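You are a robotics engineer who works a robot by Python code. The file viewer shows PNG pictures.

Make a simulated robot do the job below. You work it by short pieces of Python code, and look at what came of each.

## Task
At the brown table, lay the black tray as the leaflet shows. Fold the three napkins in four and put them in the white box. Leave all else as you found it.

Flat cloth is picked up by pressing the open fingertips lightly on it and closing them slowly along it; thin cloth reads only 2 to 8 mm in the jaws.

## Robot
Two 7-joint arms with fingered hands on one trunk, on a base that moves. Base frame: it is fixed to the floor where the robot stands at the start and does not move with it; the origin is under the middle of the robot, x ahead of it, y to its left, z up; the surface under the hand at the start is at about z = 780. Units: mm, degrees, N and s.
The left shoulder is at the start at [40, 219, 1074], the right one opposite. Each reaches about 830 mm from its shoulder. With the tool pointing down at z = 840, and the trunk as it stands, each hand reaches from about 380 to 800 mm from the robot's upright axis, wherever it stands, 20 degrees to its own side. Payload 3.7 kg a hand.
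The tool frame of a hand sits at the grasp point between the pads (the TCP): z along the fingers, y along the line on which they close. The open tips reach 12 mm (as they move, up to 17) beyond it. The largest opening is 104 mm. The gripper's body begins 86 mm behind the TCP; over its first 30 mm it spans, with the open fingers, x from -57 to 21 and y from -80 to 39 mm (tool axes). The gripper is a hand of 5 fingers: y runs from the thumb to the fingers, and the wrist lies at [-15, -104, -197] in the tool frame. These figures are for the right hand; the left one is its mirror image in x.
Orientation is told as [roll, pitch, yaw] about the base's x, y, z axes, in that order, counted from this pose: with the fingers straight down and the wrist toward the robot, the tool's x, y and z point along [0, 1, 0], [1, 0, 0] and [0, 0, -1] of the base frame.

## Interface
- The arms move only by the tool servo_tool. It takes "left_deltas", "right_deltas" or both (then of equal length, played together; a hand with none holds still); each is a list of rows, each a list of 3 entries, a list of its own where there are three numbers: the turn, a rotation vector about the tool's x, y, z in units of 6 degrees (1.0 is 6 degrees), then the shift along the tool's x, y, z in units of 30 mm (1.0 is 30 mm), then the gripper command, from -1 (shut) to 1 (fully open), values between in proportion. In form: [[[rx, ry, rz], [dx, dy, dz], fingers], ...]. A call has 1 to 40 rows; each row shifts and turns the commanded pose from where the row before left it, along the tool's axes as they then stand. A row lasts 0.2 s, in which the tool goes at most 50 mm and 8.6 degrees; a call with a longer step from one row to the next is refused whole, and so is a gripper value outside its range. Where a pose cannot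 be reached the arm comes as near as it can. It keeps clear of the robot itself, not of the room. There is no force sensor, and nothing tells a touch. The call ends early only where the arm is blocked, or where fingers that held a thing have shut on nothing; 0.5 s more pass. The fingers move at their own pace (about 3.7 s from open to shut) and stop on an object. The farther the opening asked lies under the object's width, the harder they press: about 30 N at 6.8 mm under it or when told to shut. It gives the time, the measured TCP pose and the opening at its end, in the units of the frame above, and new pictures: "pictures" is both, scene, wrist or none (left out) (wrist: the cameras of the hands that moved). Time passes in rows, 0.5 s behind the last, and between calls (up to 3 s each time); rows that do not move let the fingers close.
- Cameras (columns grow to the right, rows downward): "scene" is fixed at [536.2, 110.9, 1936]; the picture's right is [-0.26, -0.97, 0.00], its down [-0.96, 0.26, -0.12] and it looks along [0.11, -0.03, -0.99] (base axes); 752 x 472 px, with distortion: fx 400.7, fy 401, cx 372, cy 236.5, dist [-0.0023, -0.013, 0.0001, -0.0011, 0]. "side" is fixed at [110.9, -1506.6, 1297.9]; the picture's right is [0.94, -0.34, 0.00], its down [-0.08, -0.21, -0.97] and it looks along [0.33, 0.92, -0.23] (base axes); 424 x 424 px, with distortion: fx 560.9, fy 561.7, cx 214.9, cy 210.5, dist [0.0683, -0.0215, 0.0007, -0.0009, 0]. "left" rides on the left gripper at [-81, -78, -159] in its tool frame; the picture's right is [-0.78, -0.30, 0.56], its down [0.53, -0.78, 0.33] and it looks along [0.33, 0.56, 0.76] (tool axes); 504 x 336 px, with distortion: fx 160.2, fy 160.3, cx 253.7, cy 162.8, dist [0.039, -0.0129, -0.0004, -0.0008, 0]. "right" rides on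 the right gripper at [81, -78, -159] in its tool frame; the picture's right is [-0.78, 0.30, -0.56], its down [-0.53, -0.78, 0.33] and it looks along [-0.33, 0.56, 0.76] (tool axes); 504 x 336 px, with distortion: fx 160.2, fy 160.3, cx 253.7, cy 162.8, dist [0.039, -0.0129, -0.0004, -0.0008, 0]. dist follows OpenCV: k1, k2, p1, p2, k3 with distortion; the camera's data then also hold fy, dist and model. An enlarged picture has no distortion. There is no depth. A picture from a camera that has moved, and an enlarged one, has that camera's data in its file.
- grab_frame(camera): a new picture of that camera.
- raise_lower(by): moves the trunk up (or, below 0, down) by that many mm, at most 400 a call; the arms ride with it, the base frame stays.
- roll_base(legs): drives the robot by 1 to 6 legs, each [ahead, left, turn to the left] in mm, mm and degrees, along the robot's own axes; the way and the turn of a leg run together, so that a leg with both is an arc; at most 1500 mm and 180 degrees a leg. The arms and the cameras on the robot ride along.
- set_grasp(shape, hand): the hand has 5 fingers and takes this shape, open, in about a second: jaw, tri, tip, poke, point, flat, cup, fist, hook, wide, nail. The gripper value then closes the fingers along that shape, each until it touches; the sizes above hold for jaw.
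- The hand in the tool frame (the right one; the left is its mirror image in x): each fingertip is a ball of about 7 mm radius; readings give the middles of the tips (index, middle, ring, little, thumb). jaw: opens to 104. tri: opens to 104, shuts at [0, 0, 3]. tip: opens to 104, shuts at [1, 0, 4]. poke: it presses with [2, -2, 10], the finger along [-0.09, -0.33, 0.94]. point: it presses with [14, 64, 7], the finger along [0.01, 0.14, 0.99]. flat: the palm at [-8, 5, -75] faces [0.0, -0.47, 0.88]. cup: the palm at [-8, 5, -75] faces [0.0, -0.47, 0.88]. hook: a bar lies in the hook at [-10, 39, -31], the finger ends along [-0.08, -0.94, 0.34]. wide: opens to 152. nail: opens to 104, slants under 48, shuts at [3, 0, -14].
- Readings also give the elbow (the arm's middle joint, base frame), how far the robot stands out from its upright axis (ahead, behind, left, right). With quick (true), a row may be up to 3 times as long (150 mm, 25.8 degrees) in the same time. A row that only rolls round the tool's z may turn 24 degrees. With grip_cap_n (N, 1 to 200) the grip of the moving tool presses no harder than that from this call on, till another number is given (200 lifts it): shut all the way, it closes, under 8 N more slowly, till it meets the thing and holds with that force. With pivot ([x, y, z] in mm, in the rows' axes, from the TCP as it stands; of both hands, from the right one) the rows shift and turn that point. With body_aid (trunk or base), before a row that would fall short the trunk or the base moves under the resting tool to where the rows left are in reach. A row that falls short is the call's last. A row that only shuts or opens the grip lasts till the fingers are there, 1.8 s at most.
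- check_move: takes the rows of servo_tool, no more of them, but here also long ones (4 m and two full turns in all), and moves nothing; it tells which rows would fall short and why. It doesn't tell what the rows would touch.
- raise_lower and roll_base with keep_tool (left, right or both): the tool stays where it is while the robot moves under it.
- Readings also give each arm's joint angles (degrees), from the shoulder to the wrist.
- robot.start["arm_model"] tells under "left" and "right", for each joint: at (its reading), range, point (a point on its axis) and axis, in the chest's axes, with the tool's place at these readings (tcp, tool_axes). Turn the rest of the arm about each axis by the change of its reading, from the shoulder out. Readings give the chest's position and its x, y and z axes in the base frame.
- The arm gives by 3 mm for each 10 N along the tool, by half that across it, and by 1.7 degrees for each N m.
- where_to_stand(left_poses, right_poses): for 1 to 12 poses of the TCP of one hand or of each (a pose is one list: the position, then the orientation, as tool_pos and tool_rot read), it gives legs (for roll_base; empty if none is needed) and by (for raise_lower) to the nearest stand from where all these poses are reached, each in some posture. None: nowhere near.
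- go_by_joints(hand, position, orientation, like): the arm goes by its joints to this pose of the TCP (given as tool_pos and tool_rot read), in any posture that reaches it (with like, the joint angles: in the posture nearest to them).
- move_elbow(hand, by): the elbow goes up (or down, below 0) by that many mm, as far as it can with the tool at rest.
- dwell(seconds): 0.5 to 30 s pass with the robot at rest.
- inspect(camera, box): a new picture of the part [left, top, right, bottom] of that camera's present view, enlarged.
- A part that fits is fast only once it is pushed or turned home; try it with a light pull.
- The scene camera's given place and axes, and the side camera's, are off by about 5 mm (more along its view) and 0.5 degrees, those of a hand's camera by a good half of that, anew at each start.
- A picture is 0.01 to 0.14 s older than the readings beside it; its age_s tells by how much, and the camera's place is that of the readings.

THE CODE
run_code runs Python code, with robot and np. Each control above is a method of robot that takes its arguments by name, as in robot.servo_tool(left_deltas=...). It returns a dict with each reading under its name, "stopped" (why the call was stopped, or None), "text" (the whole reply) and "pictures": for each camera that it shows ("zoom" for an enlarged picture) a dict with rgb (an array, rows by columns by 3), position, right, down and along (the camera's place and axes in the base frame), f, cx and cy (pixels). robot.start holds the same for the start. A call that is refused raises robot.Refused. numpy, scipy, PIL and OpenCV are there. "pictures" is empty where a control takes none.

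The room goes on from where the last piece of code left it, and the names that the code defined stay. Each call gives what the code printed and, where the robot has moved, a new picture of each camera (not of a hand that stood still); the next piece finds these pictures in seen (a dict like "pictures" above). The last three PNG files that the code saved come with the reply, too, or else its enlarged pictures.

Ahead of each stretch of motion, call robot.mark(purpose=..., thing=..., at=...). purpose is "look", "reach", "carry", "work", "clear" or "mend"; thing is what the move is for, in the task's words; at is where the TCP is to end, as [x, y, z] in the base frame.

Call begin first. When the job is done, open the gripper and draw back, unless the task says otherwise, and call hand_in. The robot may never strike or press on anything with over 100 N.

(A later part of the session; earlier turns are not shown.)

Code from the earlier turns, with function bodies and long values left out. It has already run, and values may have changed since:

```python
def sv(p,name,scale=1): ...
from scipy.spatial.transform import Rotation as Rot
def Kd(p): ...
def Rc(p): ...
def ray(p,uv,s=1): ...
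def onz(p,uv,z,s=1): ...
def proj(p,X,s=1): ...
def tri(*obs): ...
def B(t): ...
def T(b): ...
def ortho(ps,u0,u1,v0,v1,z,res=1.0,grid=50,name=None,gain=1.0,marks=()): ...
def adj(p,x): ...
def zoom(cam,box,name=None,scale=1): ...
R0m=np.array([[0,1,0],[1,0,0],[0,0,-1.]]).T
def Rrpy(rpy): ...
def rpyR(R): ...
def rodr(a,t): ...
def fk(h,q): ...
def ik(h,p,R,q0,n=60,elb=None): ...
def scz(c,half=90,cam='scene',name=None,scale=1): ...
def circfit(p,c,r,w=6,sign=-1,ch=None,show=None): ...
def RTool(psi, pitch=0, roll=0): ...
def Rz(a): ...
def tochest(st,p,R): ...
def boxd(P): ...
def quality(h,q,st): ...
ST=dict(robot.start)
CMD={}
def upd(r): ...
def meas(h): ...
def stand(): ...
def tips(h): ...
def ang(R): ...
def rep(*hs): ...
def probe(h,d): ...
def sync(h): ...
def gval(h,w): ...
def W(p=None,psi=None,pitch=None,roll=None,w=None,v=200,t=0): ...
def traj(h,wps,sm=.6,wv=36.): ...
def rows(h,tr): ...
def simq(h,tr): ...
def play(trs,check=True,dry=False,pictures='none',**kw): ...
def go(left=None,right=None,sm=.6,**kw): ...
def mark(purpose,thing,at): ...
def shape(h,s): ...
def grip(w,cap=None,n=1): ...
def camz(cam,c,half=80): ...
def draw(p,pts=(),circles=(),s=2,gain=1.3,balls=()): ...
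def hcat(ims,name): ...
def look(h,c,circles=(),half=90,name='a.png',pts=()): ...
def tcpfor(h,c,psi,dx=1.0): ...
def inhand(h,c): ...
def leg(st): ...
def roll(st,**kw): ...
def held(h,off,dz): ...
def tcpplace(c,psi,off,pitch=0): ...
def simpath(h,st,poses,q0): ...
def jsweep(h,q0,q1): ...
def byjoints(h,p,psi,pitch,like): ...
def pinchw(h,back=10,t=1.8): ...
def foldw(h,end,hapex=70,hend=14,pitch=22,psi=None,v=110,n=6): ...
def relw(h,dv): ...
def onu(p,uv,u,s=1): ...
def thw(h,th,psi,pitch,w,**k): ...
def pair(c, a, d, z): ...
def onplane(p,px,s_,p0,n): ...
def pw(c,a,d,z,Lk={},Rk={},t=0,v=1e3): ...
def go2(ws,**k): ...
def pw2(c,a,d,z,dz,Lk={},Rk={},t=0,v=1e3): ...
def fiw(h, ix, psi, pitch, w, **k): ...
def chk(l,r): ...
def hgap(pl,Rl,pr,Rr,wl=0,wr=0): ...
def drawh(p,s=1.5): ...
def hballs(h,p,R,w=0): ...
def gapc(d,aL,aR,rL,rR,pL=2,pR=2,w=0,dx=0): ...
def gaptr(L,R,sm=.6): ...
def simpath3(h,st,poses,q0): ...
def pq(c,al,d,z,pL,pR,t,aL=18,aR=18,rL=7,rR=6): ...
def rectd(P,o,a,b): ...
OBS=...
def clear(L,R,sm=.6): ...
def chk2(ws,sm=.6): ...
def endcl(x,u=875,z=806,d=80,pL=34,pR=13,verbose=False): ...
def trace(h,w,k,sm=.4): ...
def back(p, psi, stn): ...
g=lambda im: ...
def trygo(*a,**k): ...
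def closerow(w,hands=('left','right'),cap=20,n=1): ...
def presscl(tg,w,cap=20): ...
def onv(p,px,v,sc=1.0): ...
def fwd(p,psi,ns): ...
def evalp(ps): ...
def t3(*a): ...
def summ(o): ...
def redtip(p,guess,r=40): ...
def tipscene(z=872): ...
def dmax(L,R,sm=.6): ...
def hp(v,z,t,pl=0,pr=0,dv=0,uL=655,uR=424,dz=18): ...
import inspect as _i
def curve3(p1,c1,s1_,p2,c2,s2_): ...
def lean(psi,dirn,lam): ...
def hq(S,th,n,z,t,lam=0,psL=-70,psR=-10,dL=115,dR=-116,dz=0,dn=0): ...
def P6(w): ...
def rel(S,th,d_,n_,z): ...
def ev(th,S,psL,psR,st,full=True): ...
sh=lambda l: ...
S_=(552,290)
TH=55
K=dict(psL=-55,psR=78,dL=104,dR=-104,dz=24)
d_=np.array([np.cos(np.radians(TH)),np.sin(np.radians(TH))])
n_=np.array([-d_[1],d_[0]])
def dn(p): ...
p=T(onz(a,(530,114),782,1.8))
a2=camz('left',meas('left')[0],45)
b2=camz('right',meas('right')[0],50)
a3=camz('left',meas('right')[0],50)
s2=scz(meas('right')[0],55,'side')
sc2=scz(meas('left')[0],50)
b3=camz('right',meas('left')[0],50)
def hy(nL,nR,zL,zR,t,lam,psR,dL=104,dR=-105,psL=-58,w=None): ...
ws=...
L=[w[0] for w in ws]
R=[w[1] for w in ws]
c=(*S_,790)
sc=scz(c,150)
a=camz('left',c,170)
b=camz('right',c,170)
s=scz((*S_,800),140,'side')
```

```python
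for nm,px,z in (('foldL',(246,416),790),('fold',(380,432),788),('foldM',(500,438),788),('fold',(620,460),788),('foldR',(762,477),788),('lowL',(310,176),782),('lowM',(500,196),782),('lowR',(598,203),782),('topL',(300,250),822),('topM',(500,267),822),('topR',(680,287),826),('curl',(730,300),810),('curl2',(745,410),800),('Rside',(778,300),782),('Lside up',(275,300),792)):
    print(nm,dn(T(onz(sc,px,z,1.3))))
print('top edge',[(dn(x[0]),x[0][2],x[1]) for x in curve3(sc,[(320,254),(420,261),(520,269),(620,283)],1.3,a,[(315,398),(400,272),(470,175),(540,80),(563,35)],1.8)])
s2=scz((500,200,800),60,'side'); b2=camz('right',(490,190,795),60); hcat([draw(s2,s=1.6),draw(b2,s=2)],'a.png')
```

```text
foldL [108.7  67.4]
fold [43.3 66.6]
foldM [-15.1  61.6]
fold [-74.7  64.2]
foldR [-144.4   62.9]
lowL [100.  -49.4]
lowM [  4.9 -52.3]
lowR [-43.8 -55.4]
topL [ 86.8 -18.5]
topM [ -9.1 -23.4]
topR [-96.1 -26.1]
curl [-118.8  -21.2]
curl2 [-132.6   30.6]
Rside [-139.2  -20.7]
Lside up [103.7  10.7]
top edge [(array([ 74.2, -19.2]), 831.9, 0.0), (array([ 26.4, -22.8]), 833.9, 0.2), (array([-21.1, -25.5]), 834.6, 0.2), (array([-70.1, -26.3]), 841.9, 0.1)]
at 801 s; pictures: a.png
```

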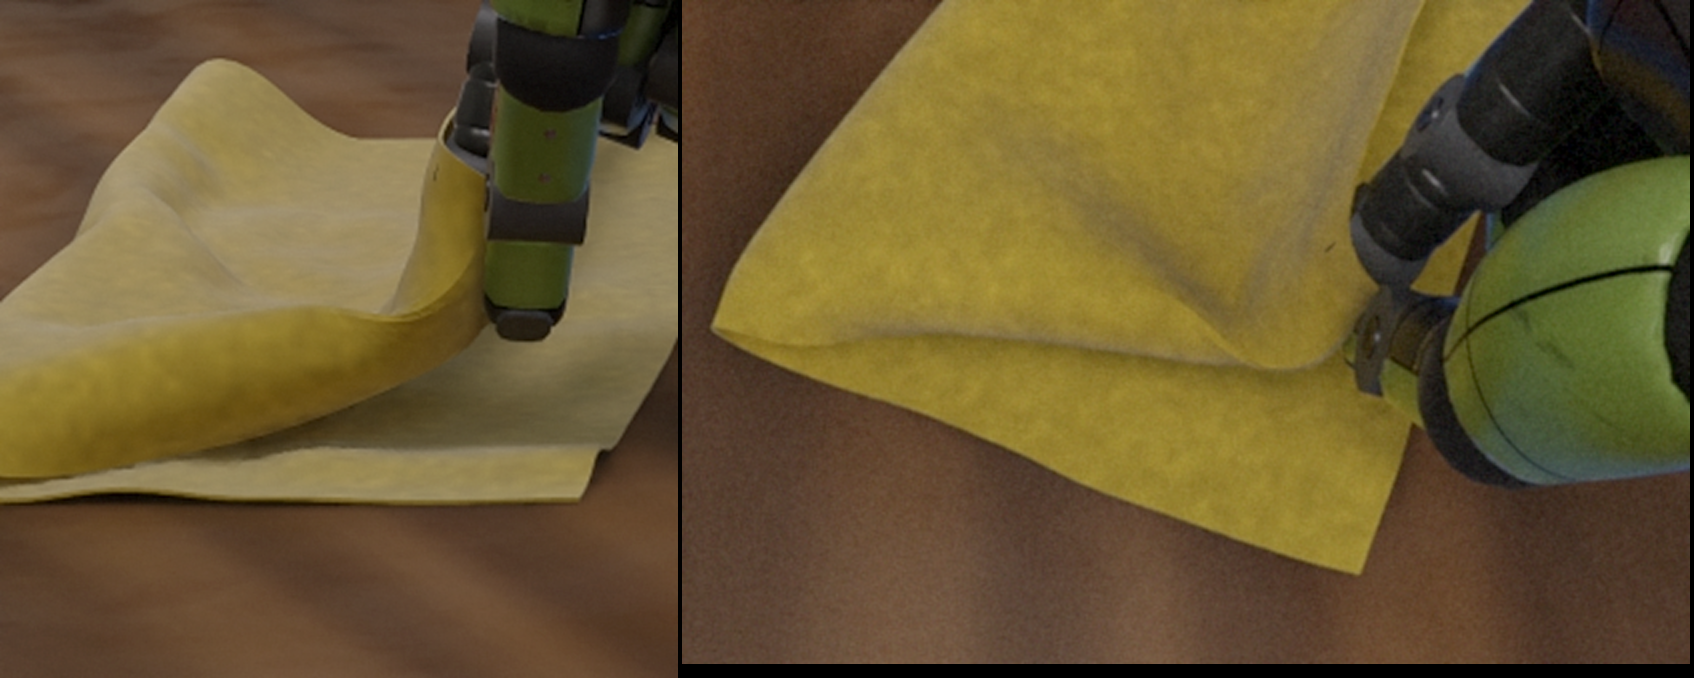

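```python
for ps in (45,35,25):
    ws=[hy(-27,-37,811,805,.7,24,(58+ps)/2,dR=-110,dL=104),hy(-34,-42,804,801,.6,26,ps,dR=-113,dL=104)]
    print(ps,dmax([w[0] for w in ws],[w[1] for w in ws])); chk2(ws)
```

```text
45 [212, 212, 213, 213, 214, 215, 216, 217, 217, 217]
('gap', 139.8, (13, 33), 'row', 0, 'of', 10) {}
left 10 rows; sim (array([ 75.,   9., -77.,  24.,  90., -77., -41.]), array([  22.2,  114. , 1068.9]), np.float64(0.3))
right 10 rows; sim (array([  97.,   22., -136.,   83.,  -20.,   19.,  149.]), array([  11.3,  141.2, 1154.5]), np.float64(0.1))
every row is in reach
left 
35 [212, 212, 213, 213, 214, 215, 216, 217, 217, 217]
('gap', 140.0, (13, 33), 'row', 0, 'of', 10) {}
left 10 rows; sim (array([ 75.,   9., -77.,  24.,  90., -77., -41.]), array([  22.2,  114. , 1068.9]), np.float64(0.3))
right 10 rows; sim (array([ 103.,   17., -144.,   87.,  -19.,   12.,  162.]), array([   3. ,  132.9, 1155.3]), np.float64(0.3))
every row is in reach
left 
25 [212, 212, 213, 213, 214, 215, 216, 217, 217, 217]
('gap', 140.1, (13, 33), 'row', 0, 'of', 10) {}
left 10 rows; sim (array([ 75.,   9., -77.,  24.,  90., -77., -41.]), array([  22.2,  114. , 1068.9]), np.float64(0.3))
right 10 rows; sim (array([ 102.,   18., -144.,   86.,  -19.,   11.,  169.]), array([   3.,  132., 1156.]), np.float64(22.0))
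every row is in reach
left
at 801 s; pictures: scene, side
```

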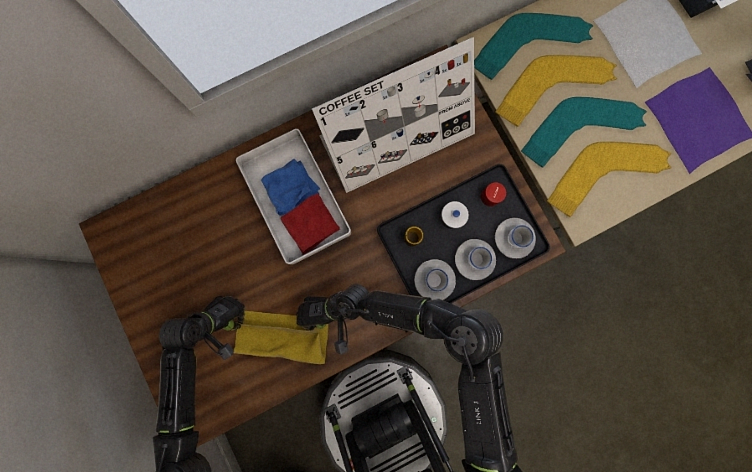

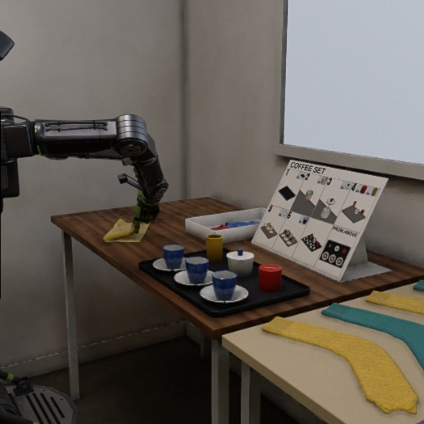

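```python
ws=[hy(-27,-36,811,806,.7,24,44,dR=-110,dL=104.5),hy(-33,-40,804,802,.7,26,29,dR=-113,dL=105)]
L=[w[0] for w in ws]; R=[w[1] for w in ws]
mark('work','yellow napkin',L[-1]['p'])
trygo(left=L,right=R,sm=.4); rep()
sc=scz(c,150); s2=scz((510,200,800),70,'side'); b2=camz('right',(500,190,795),80); a=camz('left',c,170)
hcat([draw(sc,s=1.3),draw(s2,s=1.5)],'a.png'); hcat([draw(a,s=1.8),draw(b2,s=1.8)],'b.png')
```

```text
left at [638.3 355.5 804.1] psi,pitch,roll [-58.2 -24.  -10.5] cmd-meas [ 0.9  1.6 -0.1] w 0.0 q [75, 10, -76, 25, 89, -78, -40] elbow [ 385.  455. 1073.]
right at [521.7 172.4 801. ] psi,pitch,roll [ 29.7 -11.4  24.4] cmd-meas [-1.8  2.1  1. ] w 0.0 q [105, 15, -147, 89, -20, 9, 172] elbow [ 378.  -90. 1214.]
t 803.0 stand [  41.2  203.7   -0.4 1148. ]
at 803 s; pictures: scene, right, left, side, a.png, b.png
```

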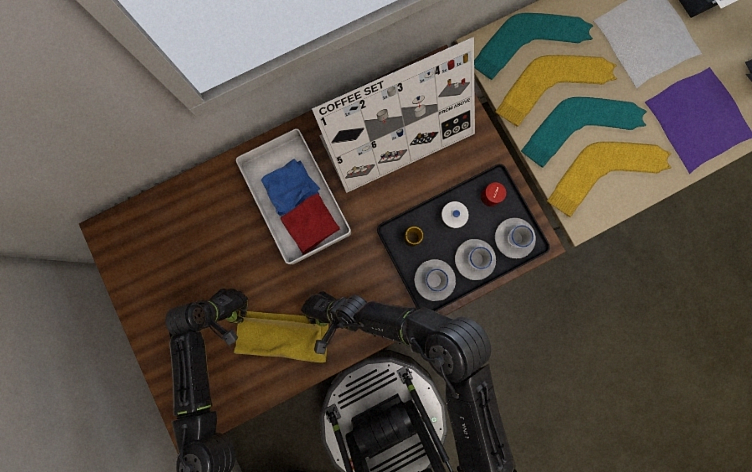

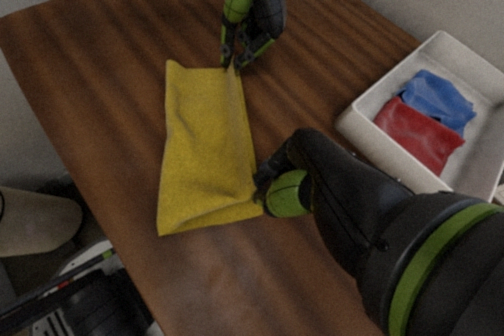

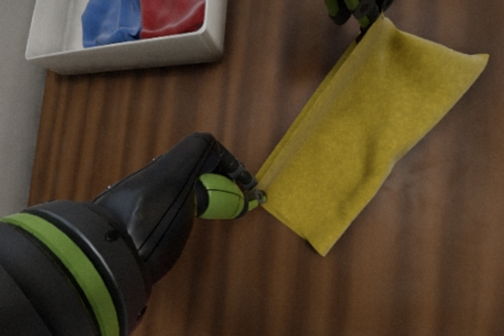

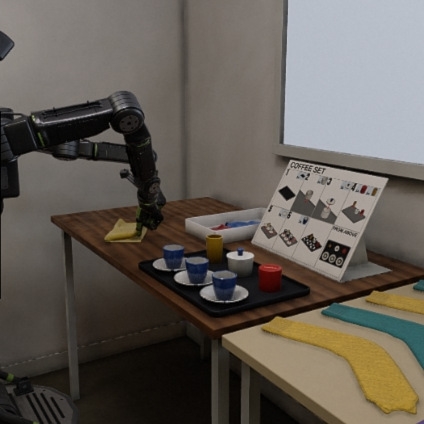

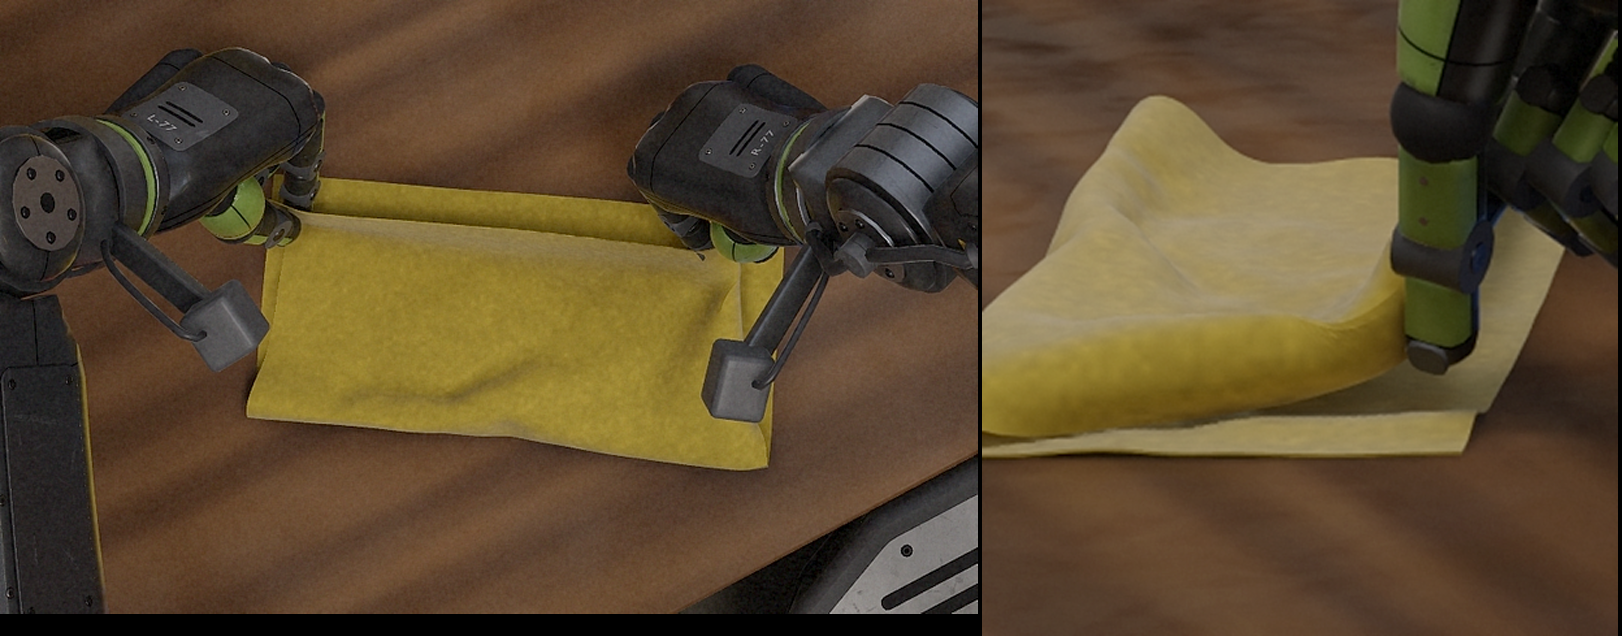

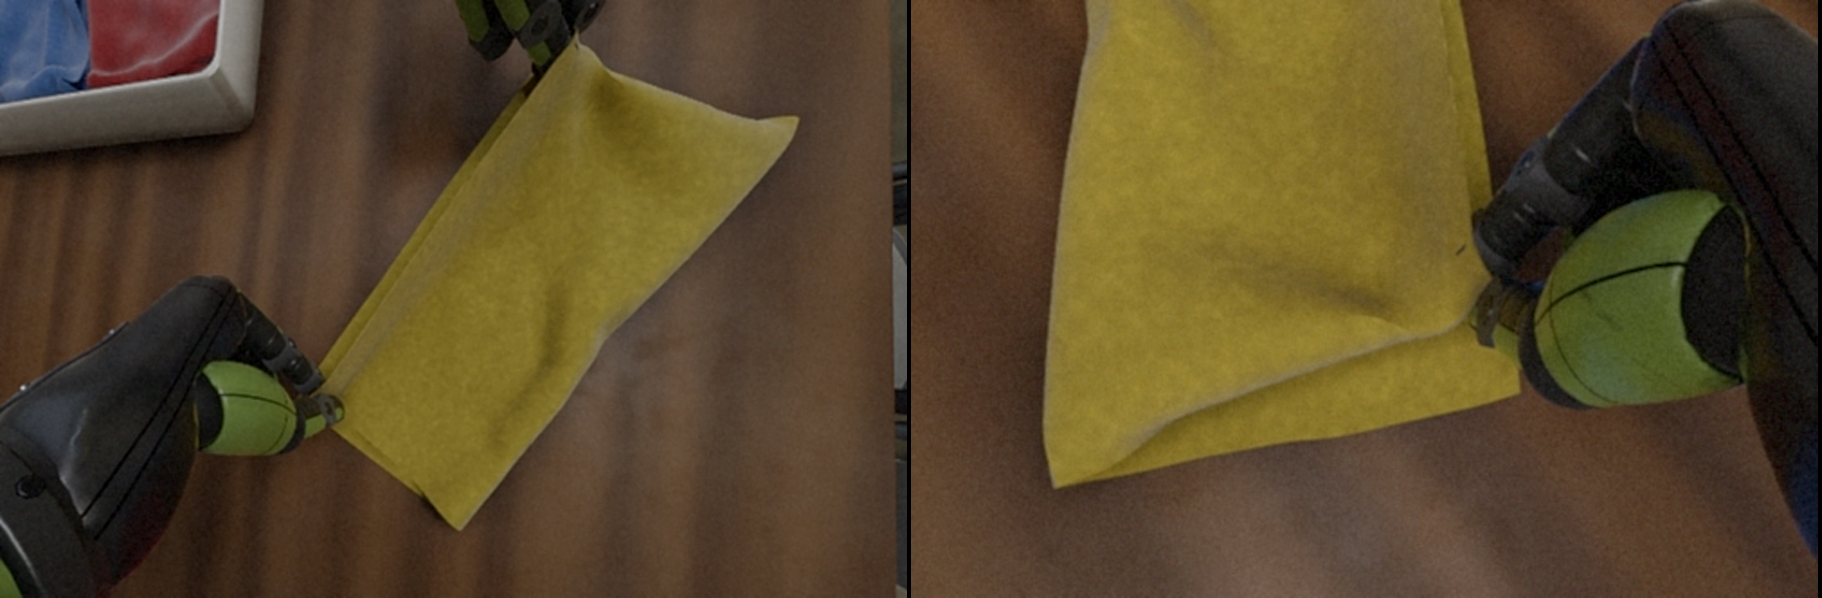

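```python
ws=[hy(-46,-49,808,807,1.0,24,33,dR=-127,dL=106,w=30),hy(-56,-60,822,821,.45,18,38,dR=-135,dL=105,psL=-55),hy(-52,-66,866,866,.5,8,45,dR=-132,dL=96,psL=-45)]
L=[w[0] for w in ws]; R=[w[1] for w in ws]
chk2(ws,.4)
mark('clear','yellow napkin',L[-1]['p'])
trygo(left=L,right=R,sm=.4); rep()
sc=scz(c,150); s2=scz((*S_,800),130,'side'); b2=camz('right',c,170); a=camz('left',c,170)
hcat([draw(sc,s=1.3),draw(s2,s=1.5)],'a.png'); hcat([draw(a,s=1.8),draw(b2,s=1.8)],'b.png')
```

```text
('gap', 147.9, (13, 13), 'row', 0, 'of', 12) {}
left 13 rows; sim (array([ 74.,  30., -75.,  66.,  82., -62., -11.]), array([  18.5,  111.5, 1072.1]), np.float64(0.2))
right 13 rows; sim (array([ 114.,   22., -144.,   97.,  -43.,   11.,  169.]), array([   3. ,  133.3, 1199.3]), np.float64(12.2))
right hand would fall short: row 12 (row 12: joint 3, 7 at its end (1 is at the shoulder); short by 8.0 mm and 3.0 degrees; another posture of the arm reaches the last pose; with body_aid the robot looks for a place from which the rows are in reach)
left 
ERR right hand would fall short: row 11 (row 11: joint 3, 7 at its end (1 is at the shoulder); short by 6.0 mm and 2.0 degrees; another posture of the arm reaches the last pose; with body_aid the robot looks for a place from which the rows are in reach)
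left fingertips at the last pose, as now bent (bas
left at [638.3 355.5 804.1] psi,pitch,roll [-58.2 -24.  -10.5] cmd-meas [ 0.9  1.6 -0.1] w 0.0 q [75, 10, -76, 25, 89, -78, -40] elbow [ 385.  455. 1073.]
right at [521.7 172.4 801. ] psi,pitch,roll [ 29.7 -11.4  24.4] cmd-meas [-1.8  2.1  1. ] w 0.0 q [105, 15, -147, 89, -20, 9, 172] elbow [ 378.  -90. 1214.]
t 803.0 stand [  41.2  203.7   -0.4 1148. ]
at 803 s; pictures: scene, side, a.png, b.png
```

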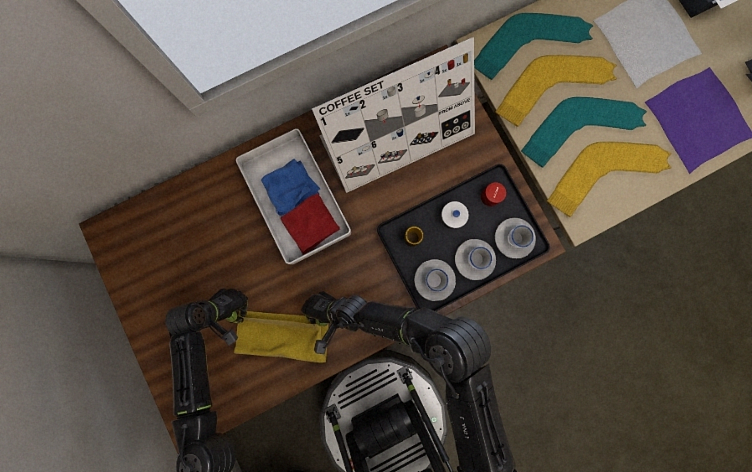

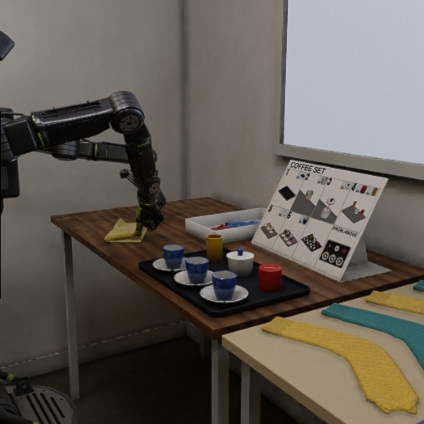

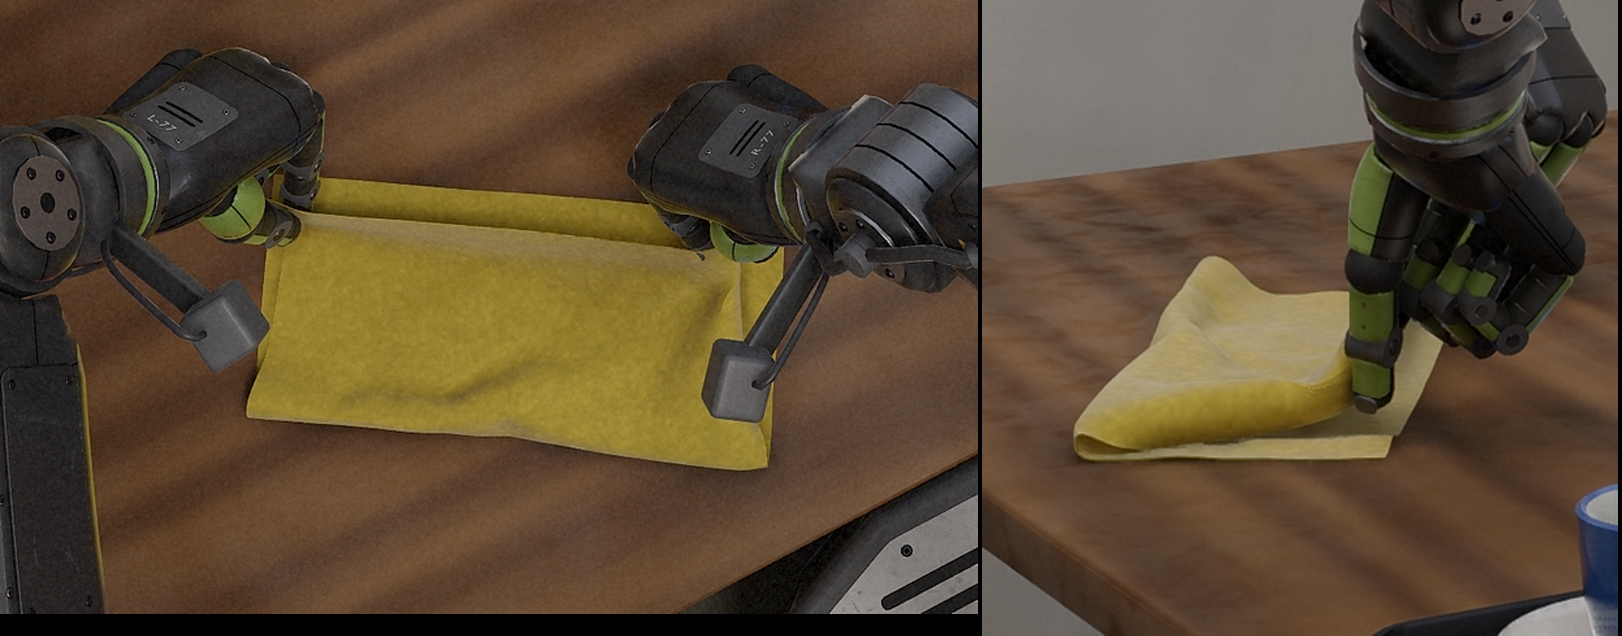

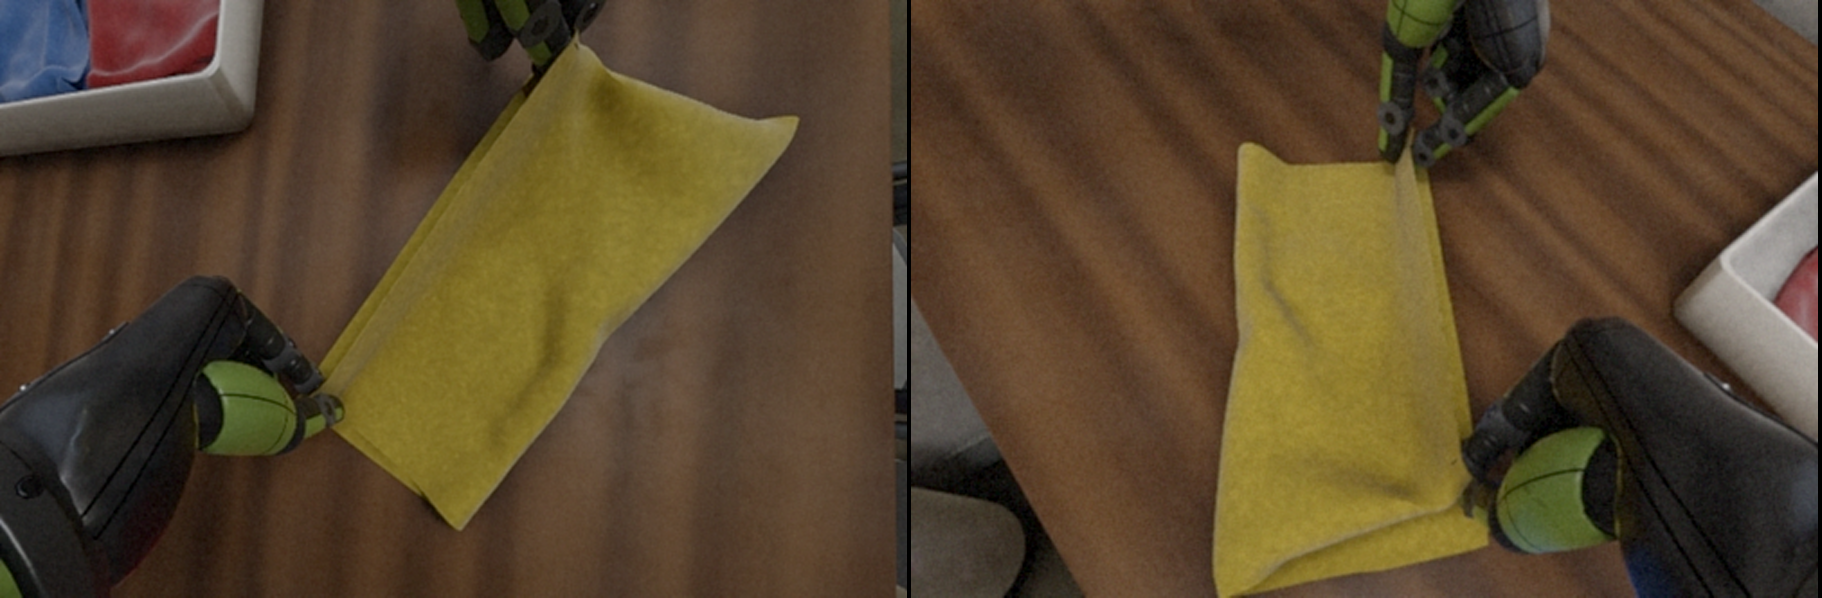

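```python
ws=[hy(-46,-49,808,807,1.0,24,34,dR=-127,dL=106,w=30),hy(-56,-60,822,821,.45,23,43,dR=-135,dL=105,psL=-55),hy(-52,-70,866,866,.5,18,58,dR=-130,dL=96,psL=-45)]
L=[w[0] for w in ws]; R=[w[1] for w in ws]
chk2(ws,.4)
mark('clear','yellow napkin',L[-1]['p'])
trygo(left=L,right=R,sm=.4); rep()
sc=scz(c,150); s2=scz((*S_,800),130,'side'); b2=camz('right',c,170); a=camz('left',c,170)
hcat([draw(sc,s=1.3),draw(s2,s=1.5)],'a.png'); hcat([draw(a,s=1.8),draw(b2,s=1.8)],'b.png')
```

```text
('gap', 146.2, (15, 33), 'row', 11, 'of', 12) {}
left 13 rows; sim (array([ 78.,  22., -78.,  53.,  84., -72., -14.]), array([  17.1,  110.5, 1072.1]), np.float64(0.3))
right 13 rows; sim (array([ 101.,   30., -127.,   86.,  -34.,   31.,  144.]), array([   3. ,  133.3, 1188.5]), np.float64(12.1))
every row is in reach
left 
left at [648.5 338.  866.5] psi,pitch,roll [-45.3 -18.1  -3.3] cmd-meas [ 1.2  0.8 -0.5] w 31.1 q [79, 22, -78, 53, 85, -72, -14] elbow [ 376.  518. 1094.]
right at [534.4 143.5 865.9] psi,pitch,roll [58.1  1.1 17.9] cmd-meas [ 0.4 -0.2  0.1] w 27.5 q [102, 30, -129, 86, -30, 29, 142] elbow [ 355. -163. 1196.]
t 806.5 stand [  41.2  203.7   -0.4 1148.5]
at 807 s; pictures: scene, right, left, side, a.png, b.png
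```

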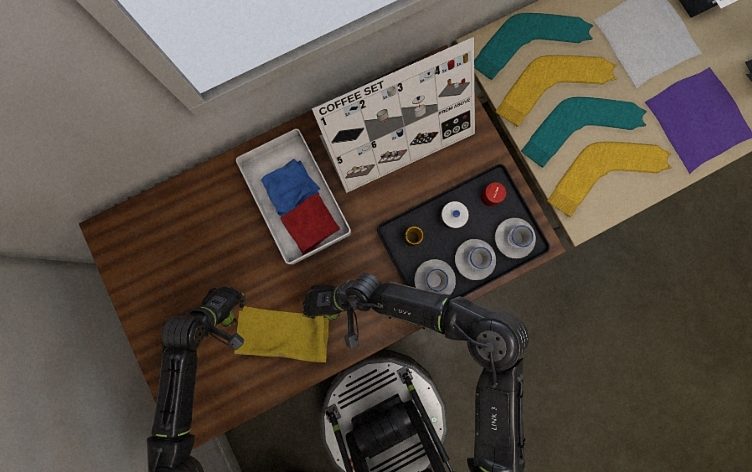

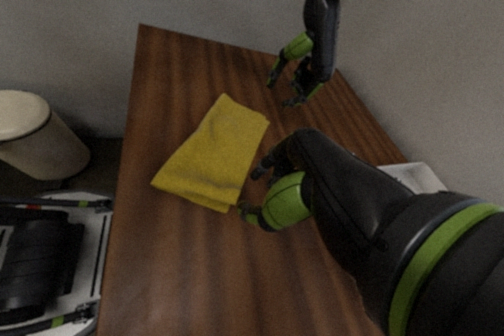

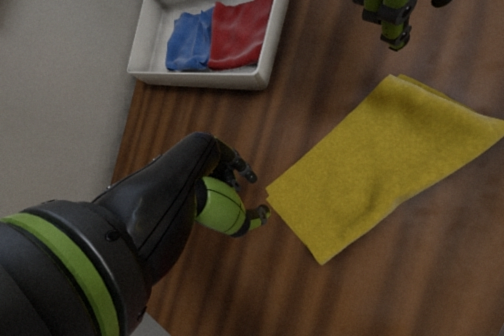

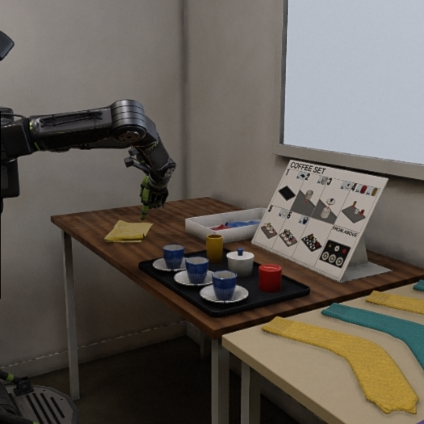

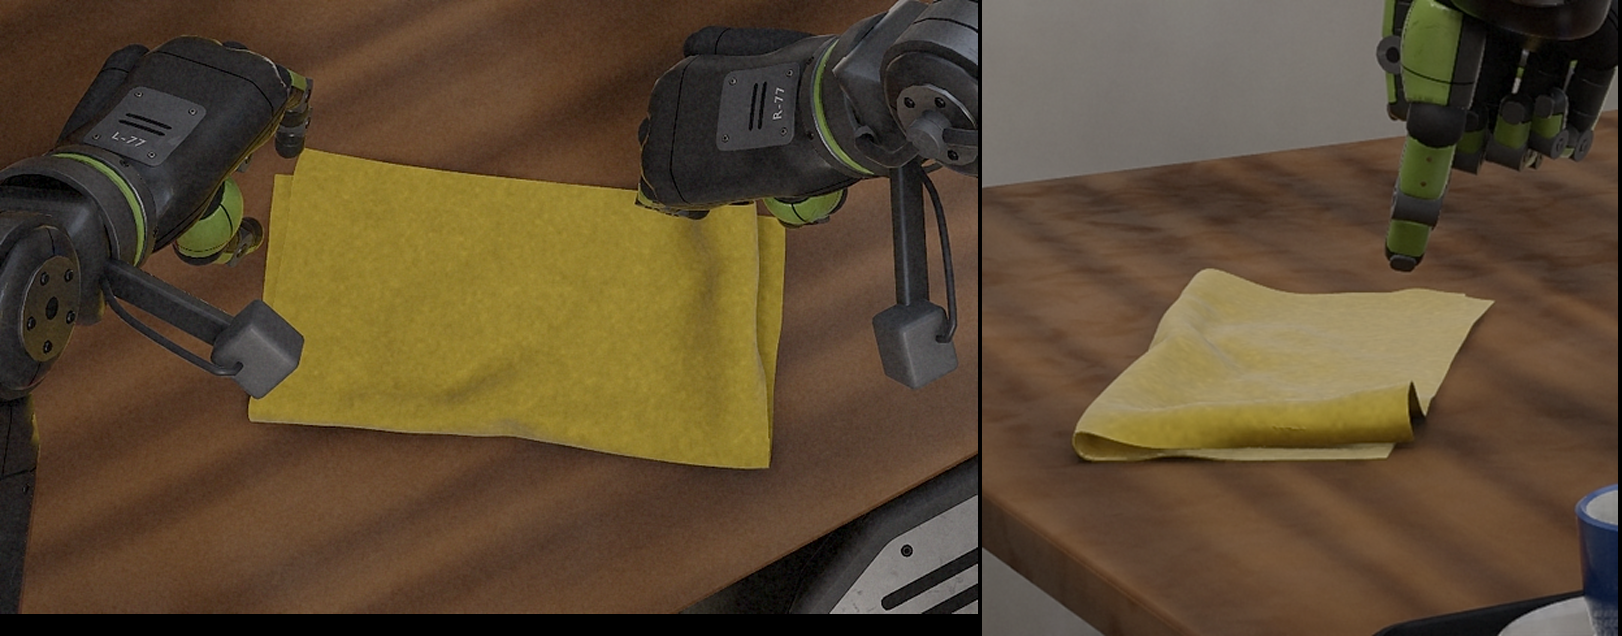

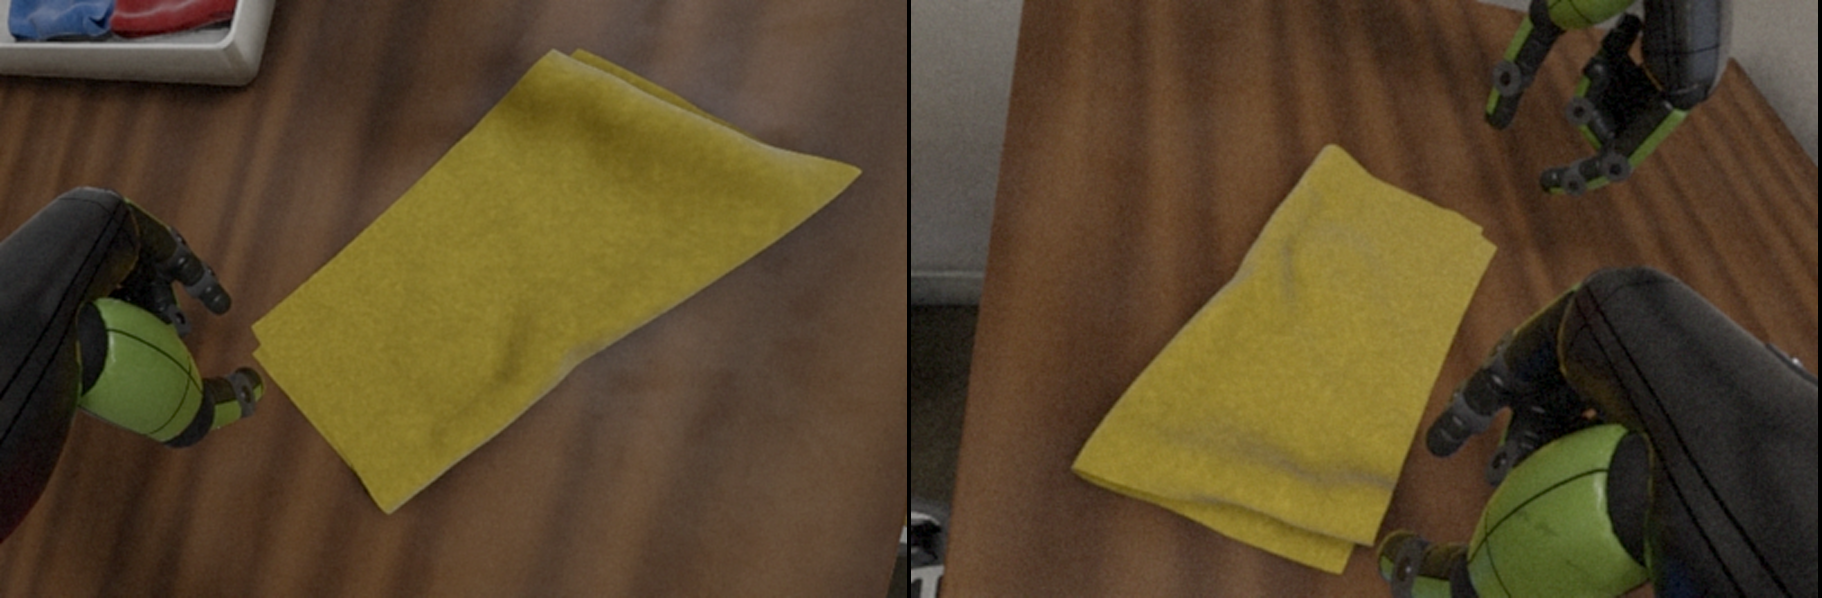

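```python
for nm,px,z in (('lowBL',(274,175),782),('upB',(298,149),785),('foldL',(249,420),788),('foldM',(500,436),788),('foldR',(769,467),788),('lowA',(786,228),782),('upR',(757,215),790),('upEdge',(500,179),785)):
    print(nm,dn(T(onz(sc,px,z,1.3))))
def at(d,n,z): return np.r_[np.array(S_)+d*d_+n*n_,z]
st=stand()
PL=[(648,338,866,-45,-18,-3),(*at(-14,40,850),46,1,0),(*at(-14,40,790),46,1,0),(*at(-14,41,803),39,-23,-12),(*at(-19,40,918),40,-17,-7)]
PR=[(*at(-21,-146,850),66,0,0),(*at(-28,-31,786),62,0,0),(*at(-22,-30,911),67,8,8)]
A=dict(aL=13,aR=13,rL=6,rR=8); ns=(205,97,0); cb=back((648,75,0),0,ns); print(cb)
for al,cc in ((118,(510,230)),(88,(484,179))):
    wl,wr=pq(cc,al,70,912,-17,8,1,**A); PL.append(P6(wl)); PR.append(P6(wr))
for p,o in zip(PL,simpath3('left',st,PL,ST['left_joint angles'])): print(np.round(p),o)
for p,o in zip(PR,simpath3('right',st,PR,[95,15,-115,70,110,-35,0])): print(np.round(p),o)
```

```text
lowBL [117.8 -47.5]
upB [107.3 -62. ]
foldL [107.6  69.5]
foldM [-14.9  60.7]
foldR [-147.    57.8]
lowA [-138.   -55.8]
upR [-123.6  -60.9]
upEdge [  5.6 -60.8]
(array([484. , 178.6,   0. ]), -0.3999999999999986)
[648 338 866 -45 -18  -3] ([78, 22, -79, 54, 84, -71, -13], [44, 135], [378, 519, 1093], 0.0)
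[511. 301. 850.  46.   1.   0.] ([71, 23, -88, 105, 41, -112, 122], [3, 133], [367, 522, 1054], 0.1)
[511. 301. 790.  46.   1.   0.] ([66, 22, -92, 100, 35, -106, 124], [9, 128], [358, 517, 1027], 0.1)
[510. 302. 803.  39. -23. -12.] ([63, 36, -80, 104, 51, -83, 112], [32, 153], [322, 591, 1032], 0.0)
[508. 297. 918.  40. -17.  -7.] ([76, 32, -76, 109, 60, -102, 114], [13, 151], [354, 573, 1088], 0.0)
[494. 261. 915.  15. -17.  -6.] ([77, 30, -78, 109, 61, -94, 93], [21, 148], [360, 563, 1091], 0.2)
[485. 214. 915. -15. -17.  -6.] ([78, 26, -79, 104, 66, -84, 65], [31, 141], [371, 538, 1093], 0.3)
[660. 189. 850.  66.   0.   0.] ([84, 12, -102, 49, 118, -46, -41], [35, 123], [390, -67, 1113], 0.1)
[561. 249. 786.  62.   0.   0.] ([90, 11, -123, 76, 98, -21, 1], [24, 123], [393, -63, 1136], 0.1)
[564. 255. 911.  67.   8.   8.] ([91, 20, -104, 79, 117, -35, -21], [43, 137], [382, -112, 1151], 0.0)
[526. 199. 908.  41.   8.   8.] ([106, 29, -123, 107, 57, -24, 64], [24, 149], [354, -159, 1218], 0.2)
[483. 144. 908.  11.   8.   8.] ([98, 38, -114, 127, 35, -62, 100], [17, 164], [337, -199, 1180], 0.1)
at 807 s; pictures: none, as the robot has not moved
```

```python
def armballs(h,q,st):
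    x,R,P,A=fk(h,np.array(q,float)); P=np.array([Rz(st[2])@p+[st[0],st[1],st[3]] for p in P])
    pts=[P[1]+(P[3]-P[1])*t for t in np.linspace(.3,1,5)]+[P[3]+(P[5]-P[3])*t for t in np.linspace(0,1,9)]+[P[6]]
    return np.array(pts),np.full(len(pts),52.)
def fullgap(pl,ql,pr,qr,wl=0,wr=0):
    a,ra=armballs('left',ql,st); b,rb=armballs('right',qr,st)
    ha,rha=hballs('left',pl[:3],RTool(*pl[3:]),wl); hb,rhb=hballs('right',pr[:3],RTool(*pr[3:]),wr)
    f=lambda a,ra,b,rb: round(float((np.linalg.norm(a[:,None]-b[None],axis=2)-ra[:,None]-rb[None]).min()))
    return dict(aa=f(a,ra,b,rb),aL_hR=f(a,ra,hb,rhb),hL_aR=f(ha,rha,b,rb),hh=f(ha,rha,hb,rhb))
oL=simpath3('left',st,PL,ST['left_joint angles']); oR=simpath3('right',st,PR,[95,15,-115,70,110,-35,0])
for i,j in ((1,0),(2,0),(3,0),(3,1),(4,2),(5,3),(6,4)): print(i,j,fullgap(PL[i],oL[i][0],PR[j],oR[j][0],70 if i<3 else 0,44 if j<2 else 0))
L=[W((560,345,880),0,-15,0,t=1.2),W(at(-14,40,835),46,-8,0,t=1.3),W(at(-14,40,790),46,1,0,t=.8)]
go(left=L,dry=True)
```

```text
1 0 {'aa': 135, 'aL_hR': 82, 'hL_aR': 75, 'hh': 9}
2 0 {'aa': 146, 'aL_hR': 84, 'hL_aR': 80, 'hh': 39}
3 0 {'aa': 170, 'aL_hR': 132, 'hL_aR': 108, 'hh': 76}
3 1 {'aa': 65, 'aL_hR': 47, 'hL_aR': 32, 'hh': 24}
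4 2 {'aa': 72, 'aL_hR': 54, 'hL_aR': 30, 'hh': 28}
5 3 {'aa': 69, 'aL_hR': 51, 'hL_aR': 27, 'hh': 27}
6 4 {'aa': 79, 'aL_hR': 57, 'hL_aR': 32, 'hh': 27}
left 20 rows; sim (array([  68.,   21.,  -94.,  100.,   37., -104.,  125.]), array([  10.5,  129.3, 1036.4]), np.float64(0.3))
every row is in reach
left
at 807 s; pictures: scene, side
```

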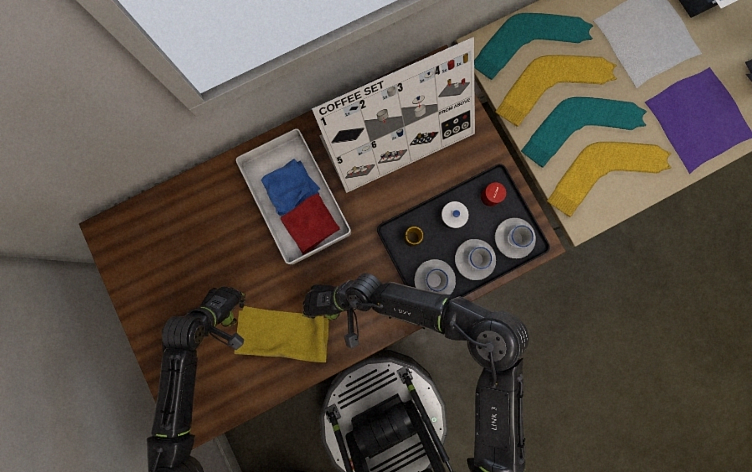

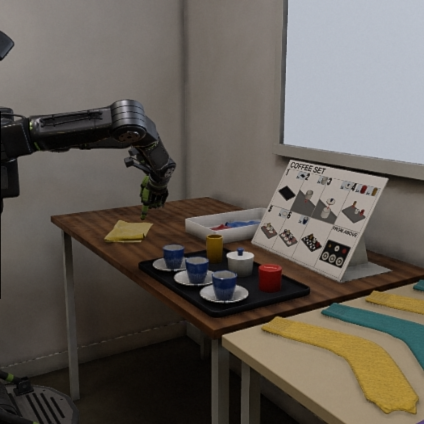

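```python
def jpath(h,q0,q1,w=100):
    out=[]
    for t in np.linspace(0,1,11):
        q=np.array(q0,float)*(1-t)+np.array(q1,float)*t; x,R,P,A=fk(h,q)
        p=Rz(st[2])@x+[st[0],st[1],st[3]]; Rw=Rz(st[2])@R
        Pb,r=hballs(h,p,Rw,w); cl=min(float((rectd(Pb,*o)-r).min()) for o in OBS.values())
        out.append((p.round().astype(int).tolist(),np.round(ang(Rw)).astype(int).tolist(),round(cl),round(float((Pb[:,2]-r).min())),float(hgap(*meas('left'),p,Rw,30,w)[0])))
    return out
q0=ST['right_joint angles']
for tg in ((625,160,890,60,5,0),(600,140,890,45,0,0)):
    q1,e,_=ik('right',*tochest(st,tg[:3],RTool(*tg[3:])),np.array([98,18,-122,80,85,-25,20.]),150); print(tg,q1.round(),e)
    for x in jpath('right',q0,q1): print('  ',x)
R=[W((560,130,890),50,10,5,t=1),W((600,150,890),20,0,0,t=1.5)]
print(robot.check_move(right_deltas=rows('right',traj('right',R)))['text'])
```

```text
(625, 160, 890, 60, 5, 0) [  92.   27. -108.   75.  112.  -34.  -23.] 0.07997889112896805
   ([534, 142, 868], [58, 1, 18], 99, 853, 119.8)
   ([562, 172, 893], [58, 12, 16], 100, 870, 86.1)
   ([595, 189, 915], [56, 21, 12], 111, 884, 62.2)
   ([628, 194, 932], [53, 27, 7], 122, 895, 44.2)
   ([658, 189, 941], [50, 29, 2], 103, 902, 48.5)
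   ([679, 177, 941], [47, 29, -2], 90, 902, 65.5)
   ([690, 163, 932], [45, 25, -5], 80, 897, 81.3)
   ([689, 152, 919], [45, 20, -7], 76, 888, 85.7)
   ([676, 146, 904], [47, 13, -7], 72, 880, 79.9)
   ([654, 149, 893], [52, 8, -4], 58, 874, 69.0)
   ([625, 160, 890], [60, 5, 0], 63, 874, 60.2)
(600, 140, 890, 45, 0, 0) [ 103.   27. -121.   88.   93.  -30.   17.] 0.15492053679427661
   ([534, 142, 868], [58, 1, 18], 99, 853, 119.8)
   ([553, 167, 889], [57, 10, 17], 101, 869, 93.4)
   ([575, 184, 909], [55, 17, 15], 108, 881, 74.9)
   ([598, 192, 924], [52, 22, 12], 117, 891, 59.1)
   ([620, 191, 933], [49, 25, 9], 121, 898, 49.4)
   ([638, 185, 936], [45, 25, 6], 120, 901, 51.9)
   ([649, 174, 933], [43, 23, 3], 112, 899, 61.9)
   ([651, 162, 924], [41, 19, 1], 98, 894, 73.3)
   ([643, 152, 912], [40, 14, -1], 80, 888, 79.2)
   ([626, 144, 900], [42, 7, -1], 67, 882, 82.3)
   ([600, 140, 890], [45, 0, 0], 66, 878, 87.8)
every row is in reach
right fingertips at the last pose, as now bent (base frame): [[573.0, 285.0, 886.0], [557.0, 264.0, 937.0], [562.0, 248.0, 946.0], [567.0, 238.0, 952.0], [535.0, 261.0, 887.0]]
at 807 s; pictures: scene, side
```

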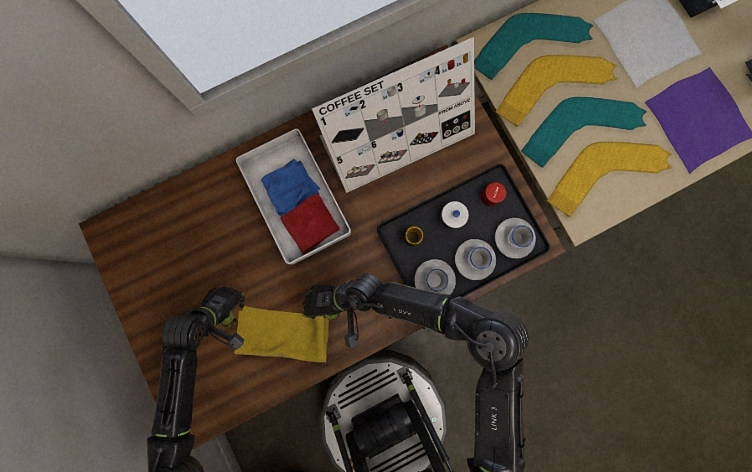

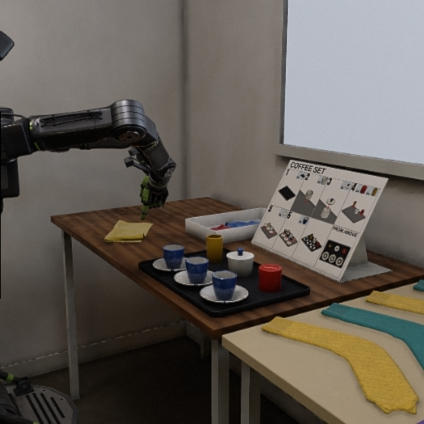

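```python
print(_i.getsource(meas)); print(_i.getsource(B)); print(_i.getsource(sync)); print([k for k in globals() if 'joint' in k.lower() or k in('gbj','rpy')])
RB=np.array([B(np.eye(3)[i])-B(np.zeros(3)) for i in range(3)]).T
def rpyB(R): return Rot.from_matrix(RB@R@R0m.T).as_euler('xyz',degrees=True)
print(rpyB(meas('right')[1]),ST['right_tool_rot'])
wait=(622,150,890,58,4,0)
q1,e,_=ik('right',*tochest(st,wait[:3],RTool(*wait[3:])),np.array([94,27,-110,77,108,-33,-15.]),150); print(q1.round(),e)
for pl,w in (((560,345,880,0,-15,0),90),((535,325,860,25,-12,0),80),((*at(-14,40,835),46,-8,0),70),((*at(-14,40,790),46,1,0),70)): print(hgap(np.array(pl[:3]),RTool(*pl[3:]),np.array(wait[:3]),RTool(*wait[3:]),w,104))
```

```text
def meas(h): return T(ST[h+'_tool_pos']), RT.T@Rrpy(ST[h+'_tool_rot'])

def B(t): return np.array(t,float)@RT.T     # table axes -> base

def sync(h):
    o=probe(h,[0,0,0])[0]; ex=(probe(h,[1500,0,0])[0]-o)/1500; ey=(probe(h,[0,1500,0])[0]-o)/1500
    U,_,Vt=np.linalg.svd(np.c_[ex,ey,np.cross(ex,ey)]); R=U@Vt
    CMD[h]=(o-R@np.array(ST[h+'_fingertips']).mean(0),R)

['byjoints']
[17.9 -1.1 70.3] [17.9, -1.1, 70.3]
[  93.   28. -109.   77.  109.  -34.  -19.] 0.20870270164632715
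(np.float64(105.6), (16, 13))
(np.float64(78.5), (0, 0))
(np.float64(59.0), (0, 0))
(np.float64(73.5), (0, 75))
at 807 s; pictures: none, as the robot has not moved
```

```python
mark('reach','yellow napkin',wait[:3])
r=upd(robot.go_by_joints(hand='right',position=B(wait[:3]).tolist(),orientation=rpyB(RTool(*wait[3:])).tolist(),like=q1.tolist()))
print(r.get('stopped')); sync('right'); rep('right'); print(CMD['right'][0],ang(CMD['right'][1]))
```

```text
None
right at [622.2 150.  890.2] psi,pitch,roll [58.1  4.  -0. ] cmd-meas [-0.  -0.  -0.3] w 27.5 q [92, 29, -107, 78, 108, -35, -18] elbow [ 363. -153. 1157.]
t 810.3 stand [  41.2  203.7   -0.4 1149.9]
[622.2 150.  889.9] [58.  4. -0.]
at 810 s; pictures: scene, right, side
```

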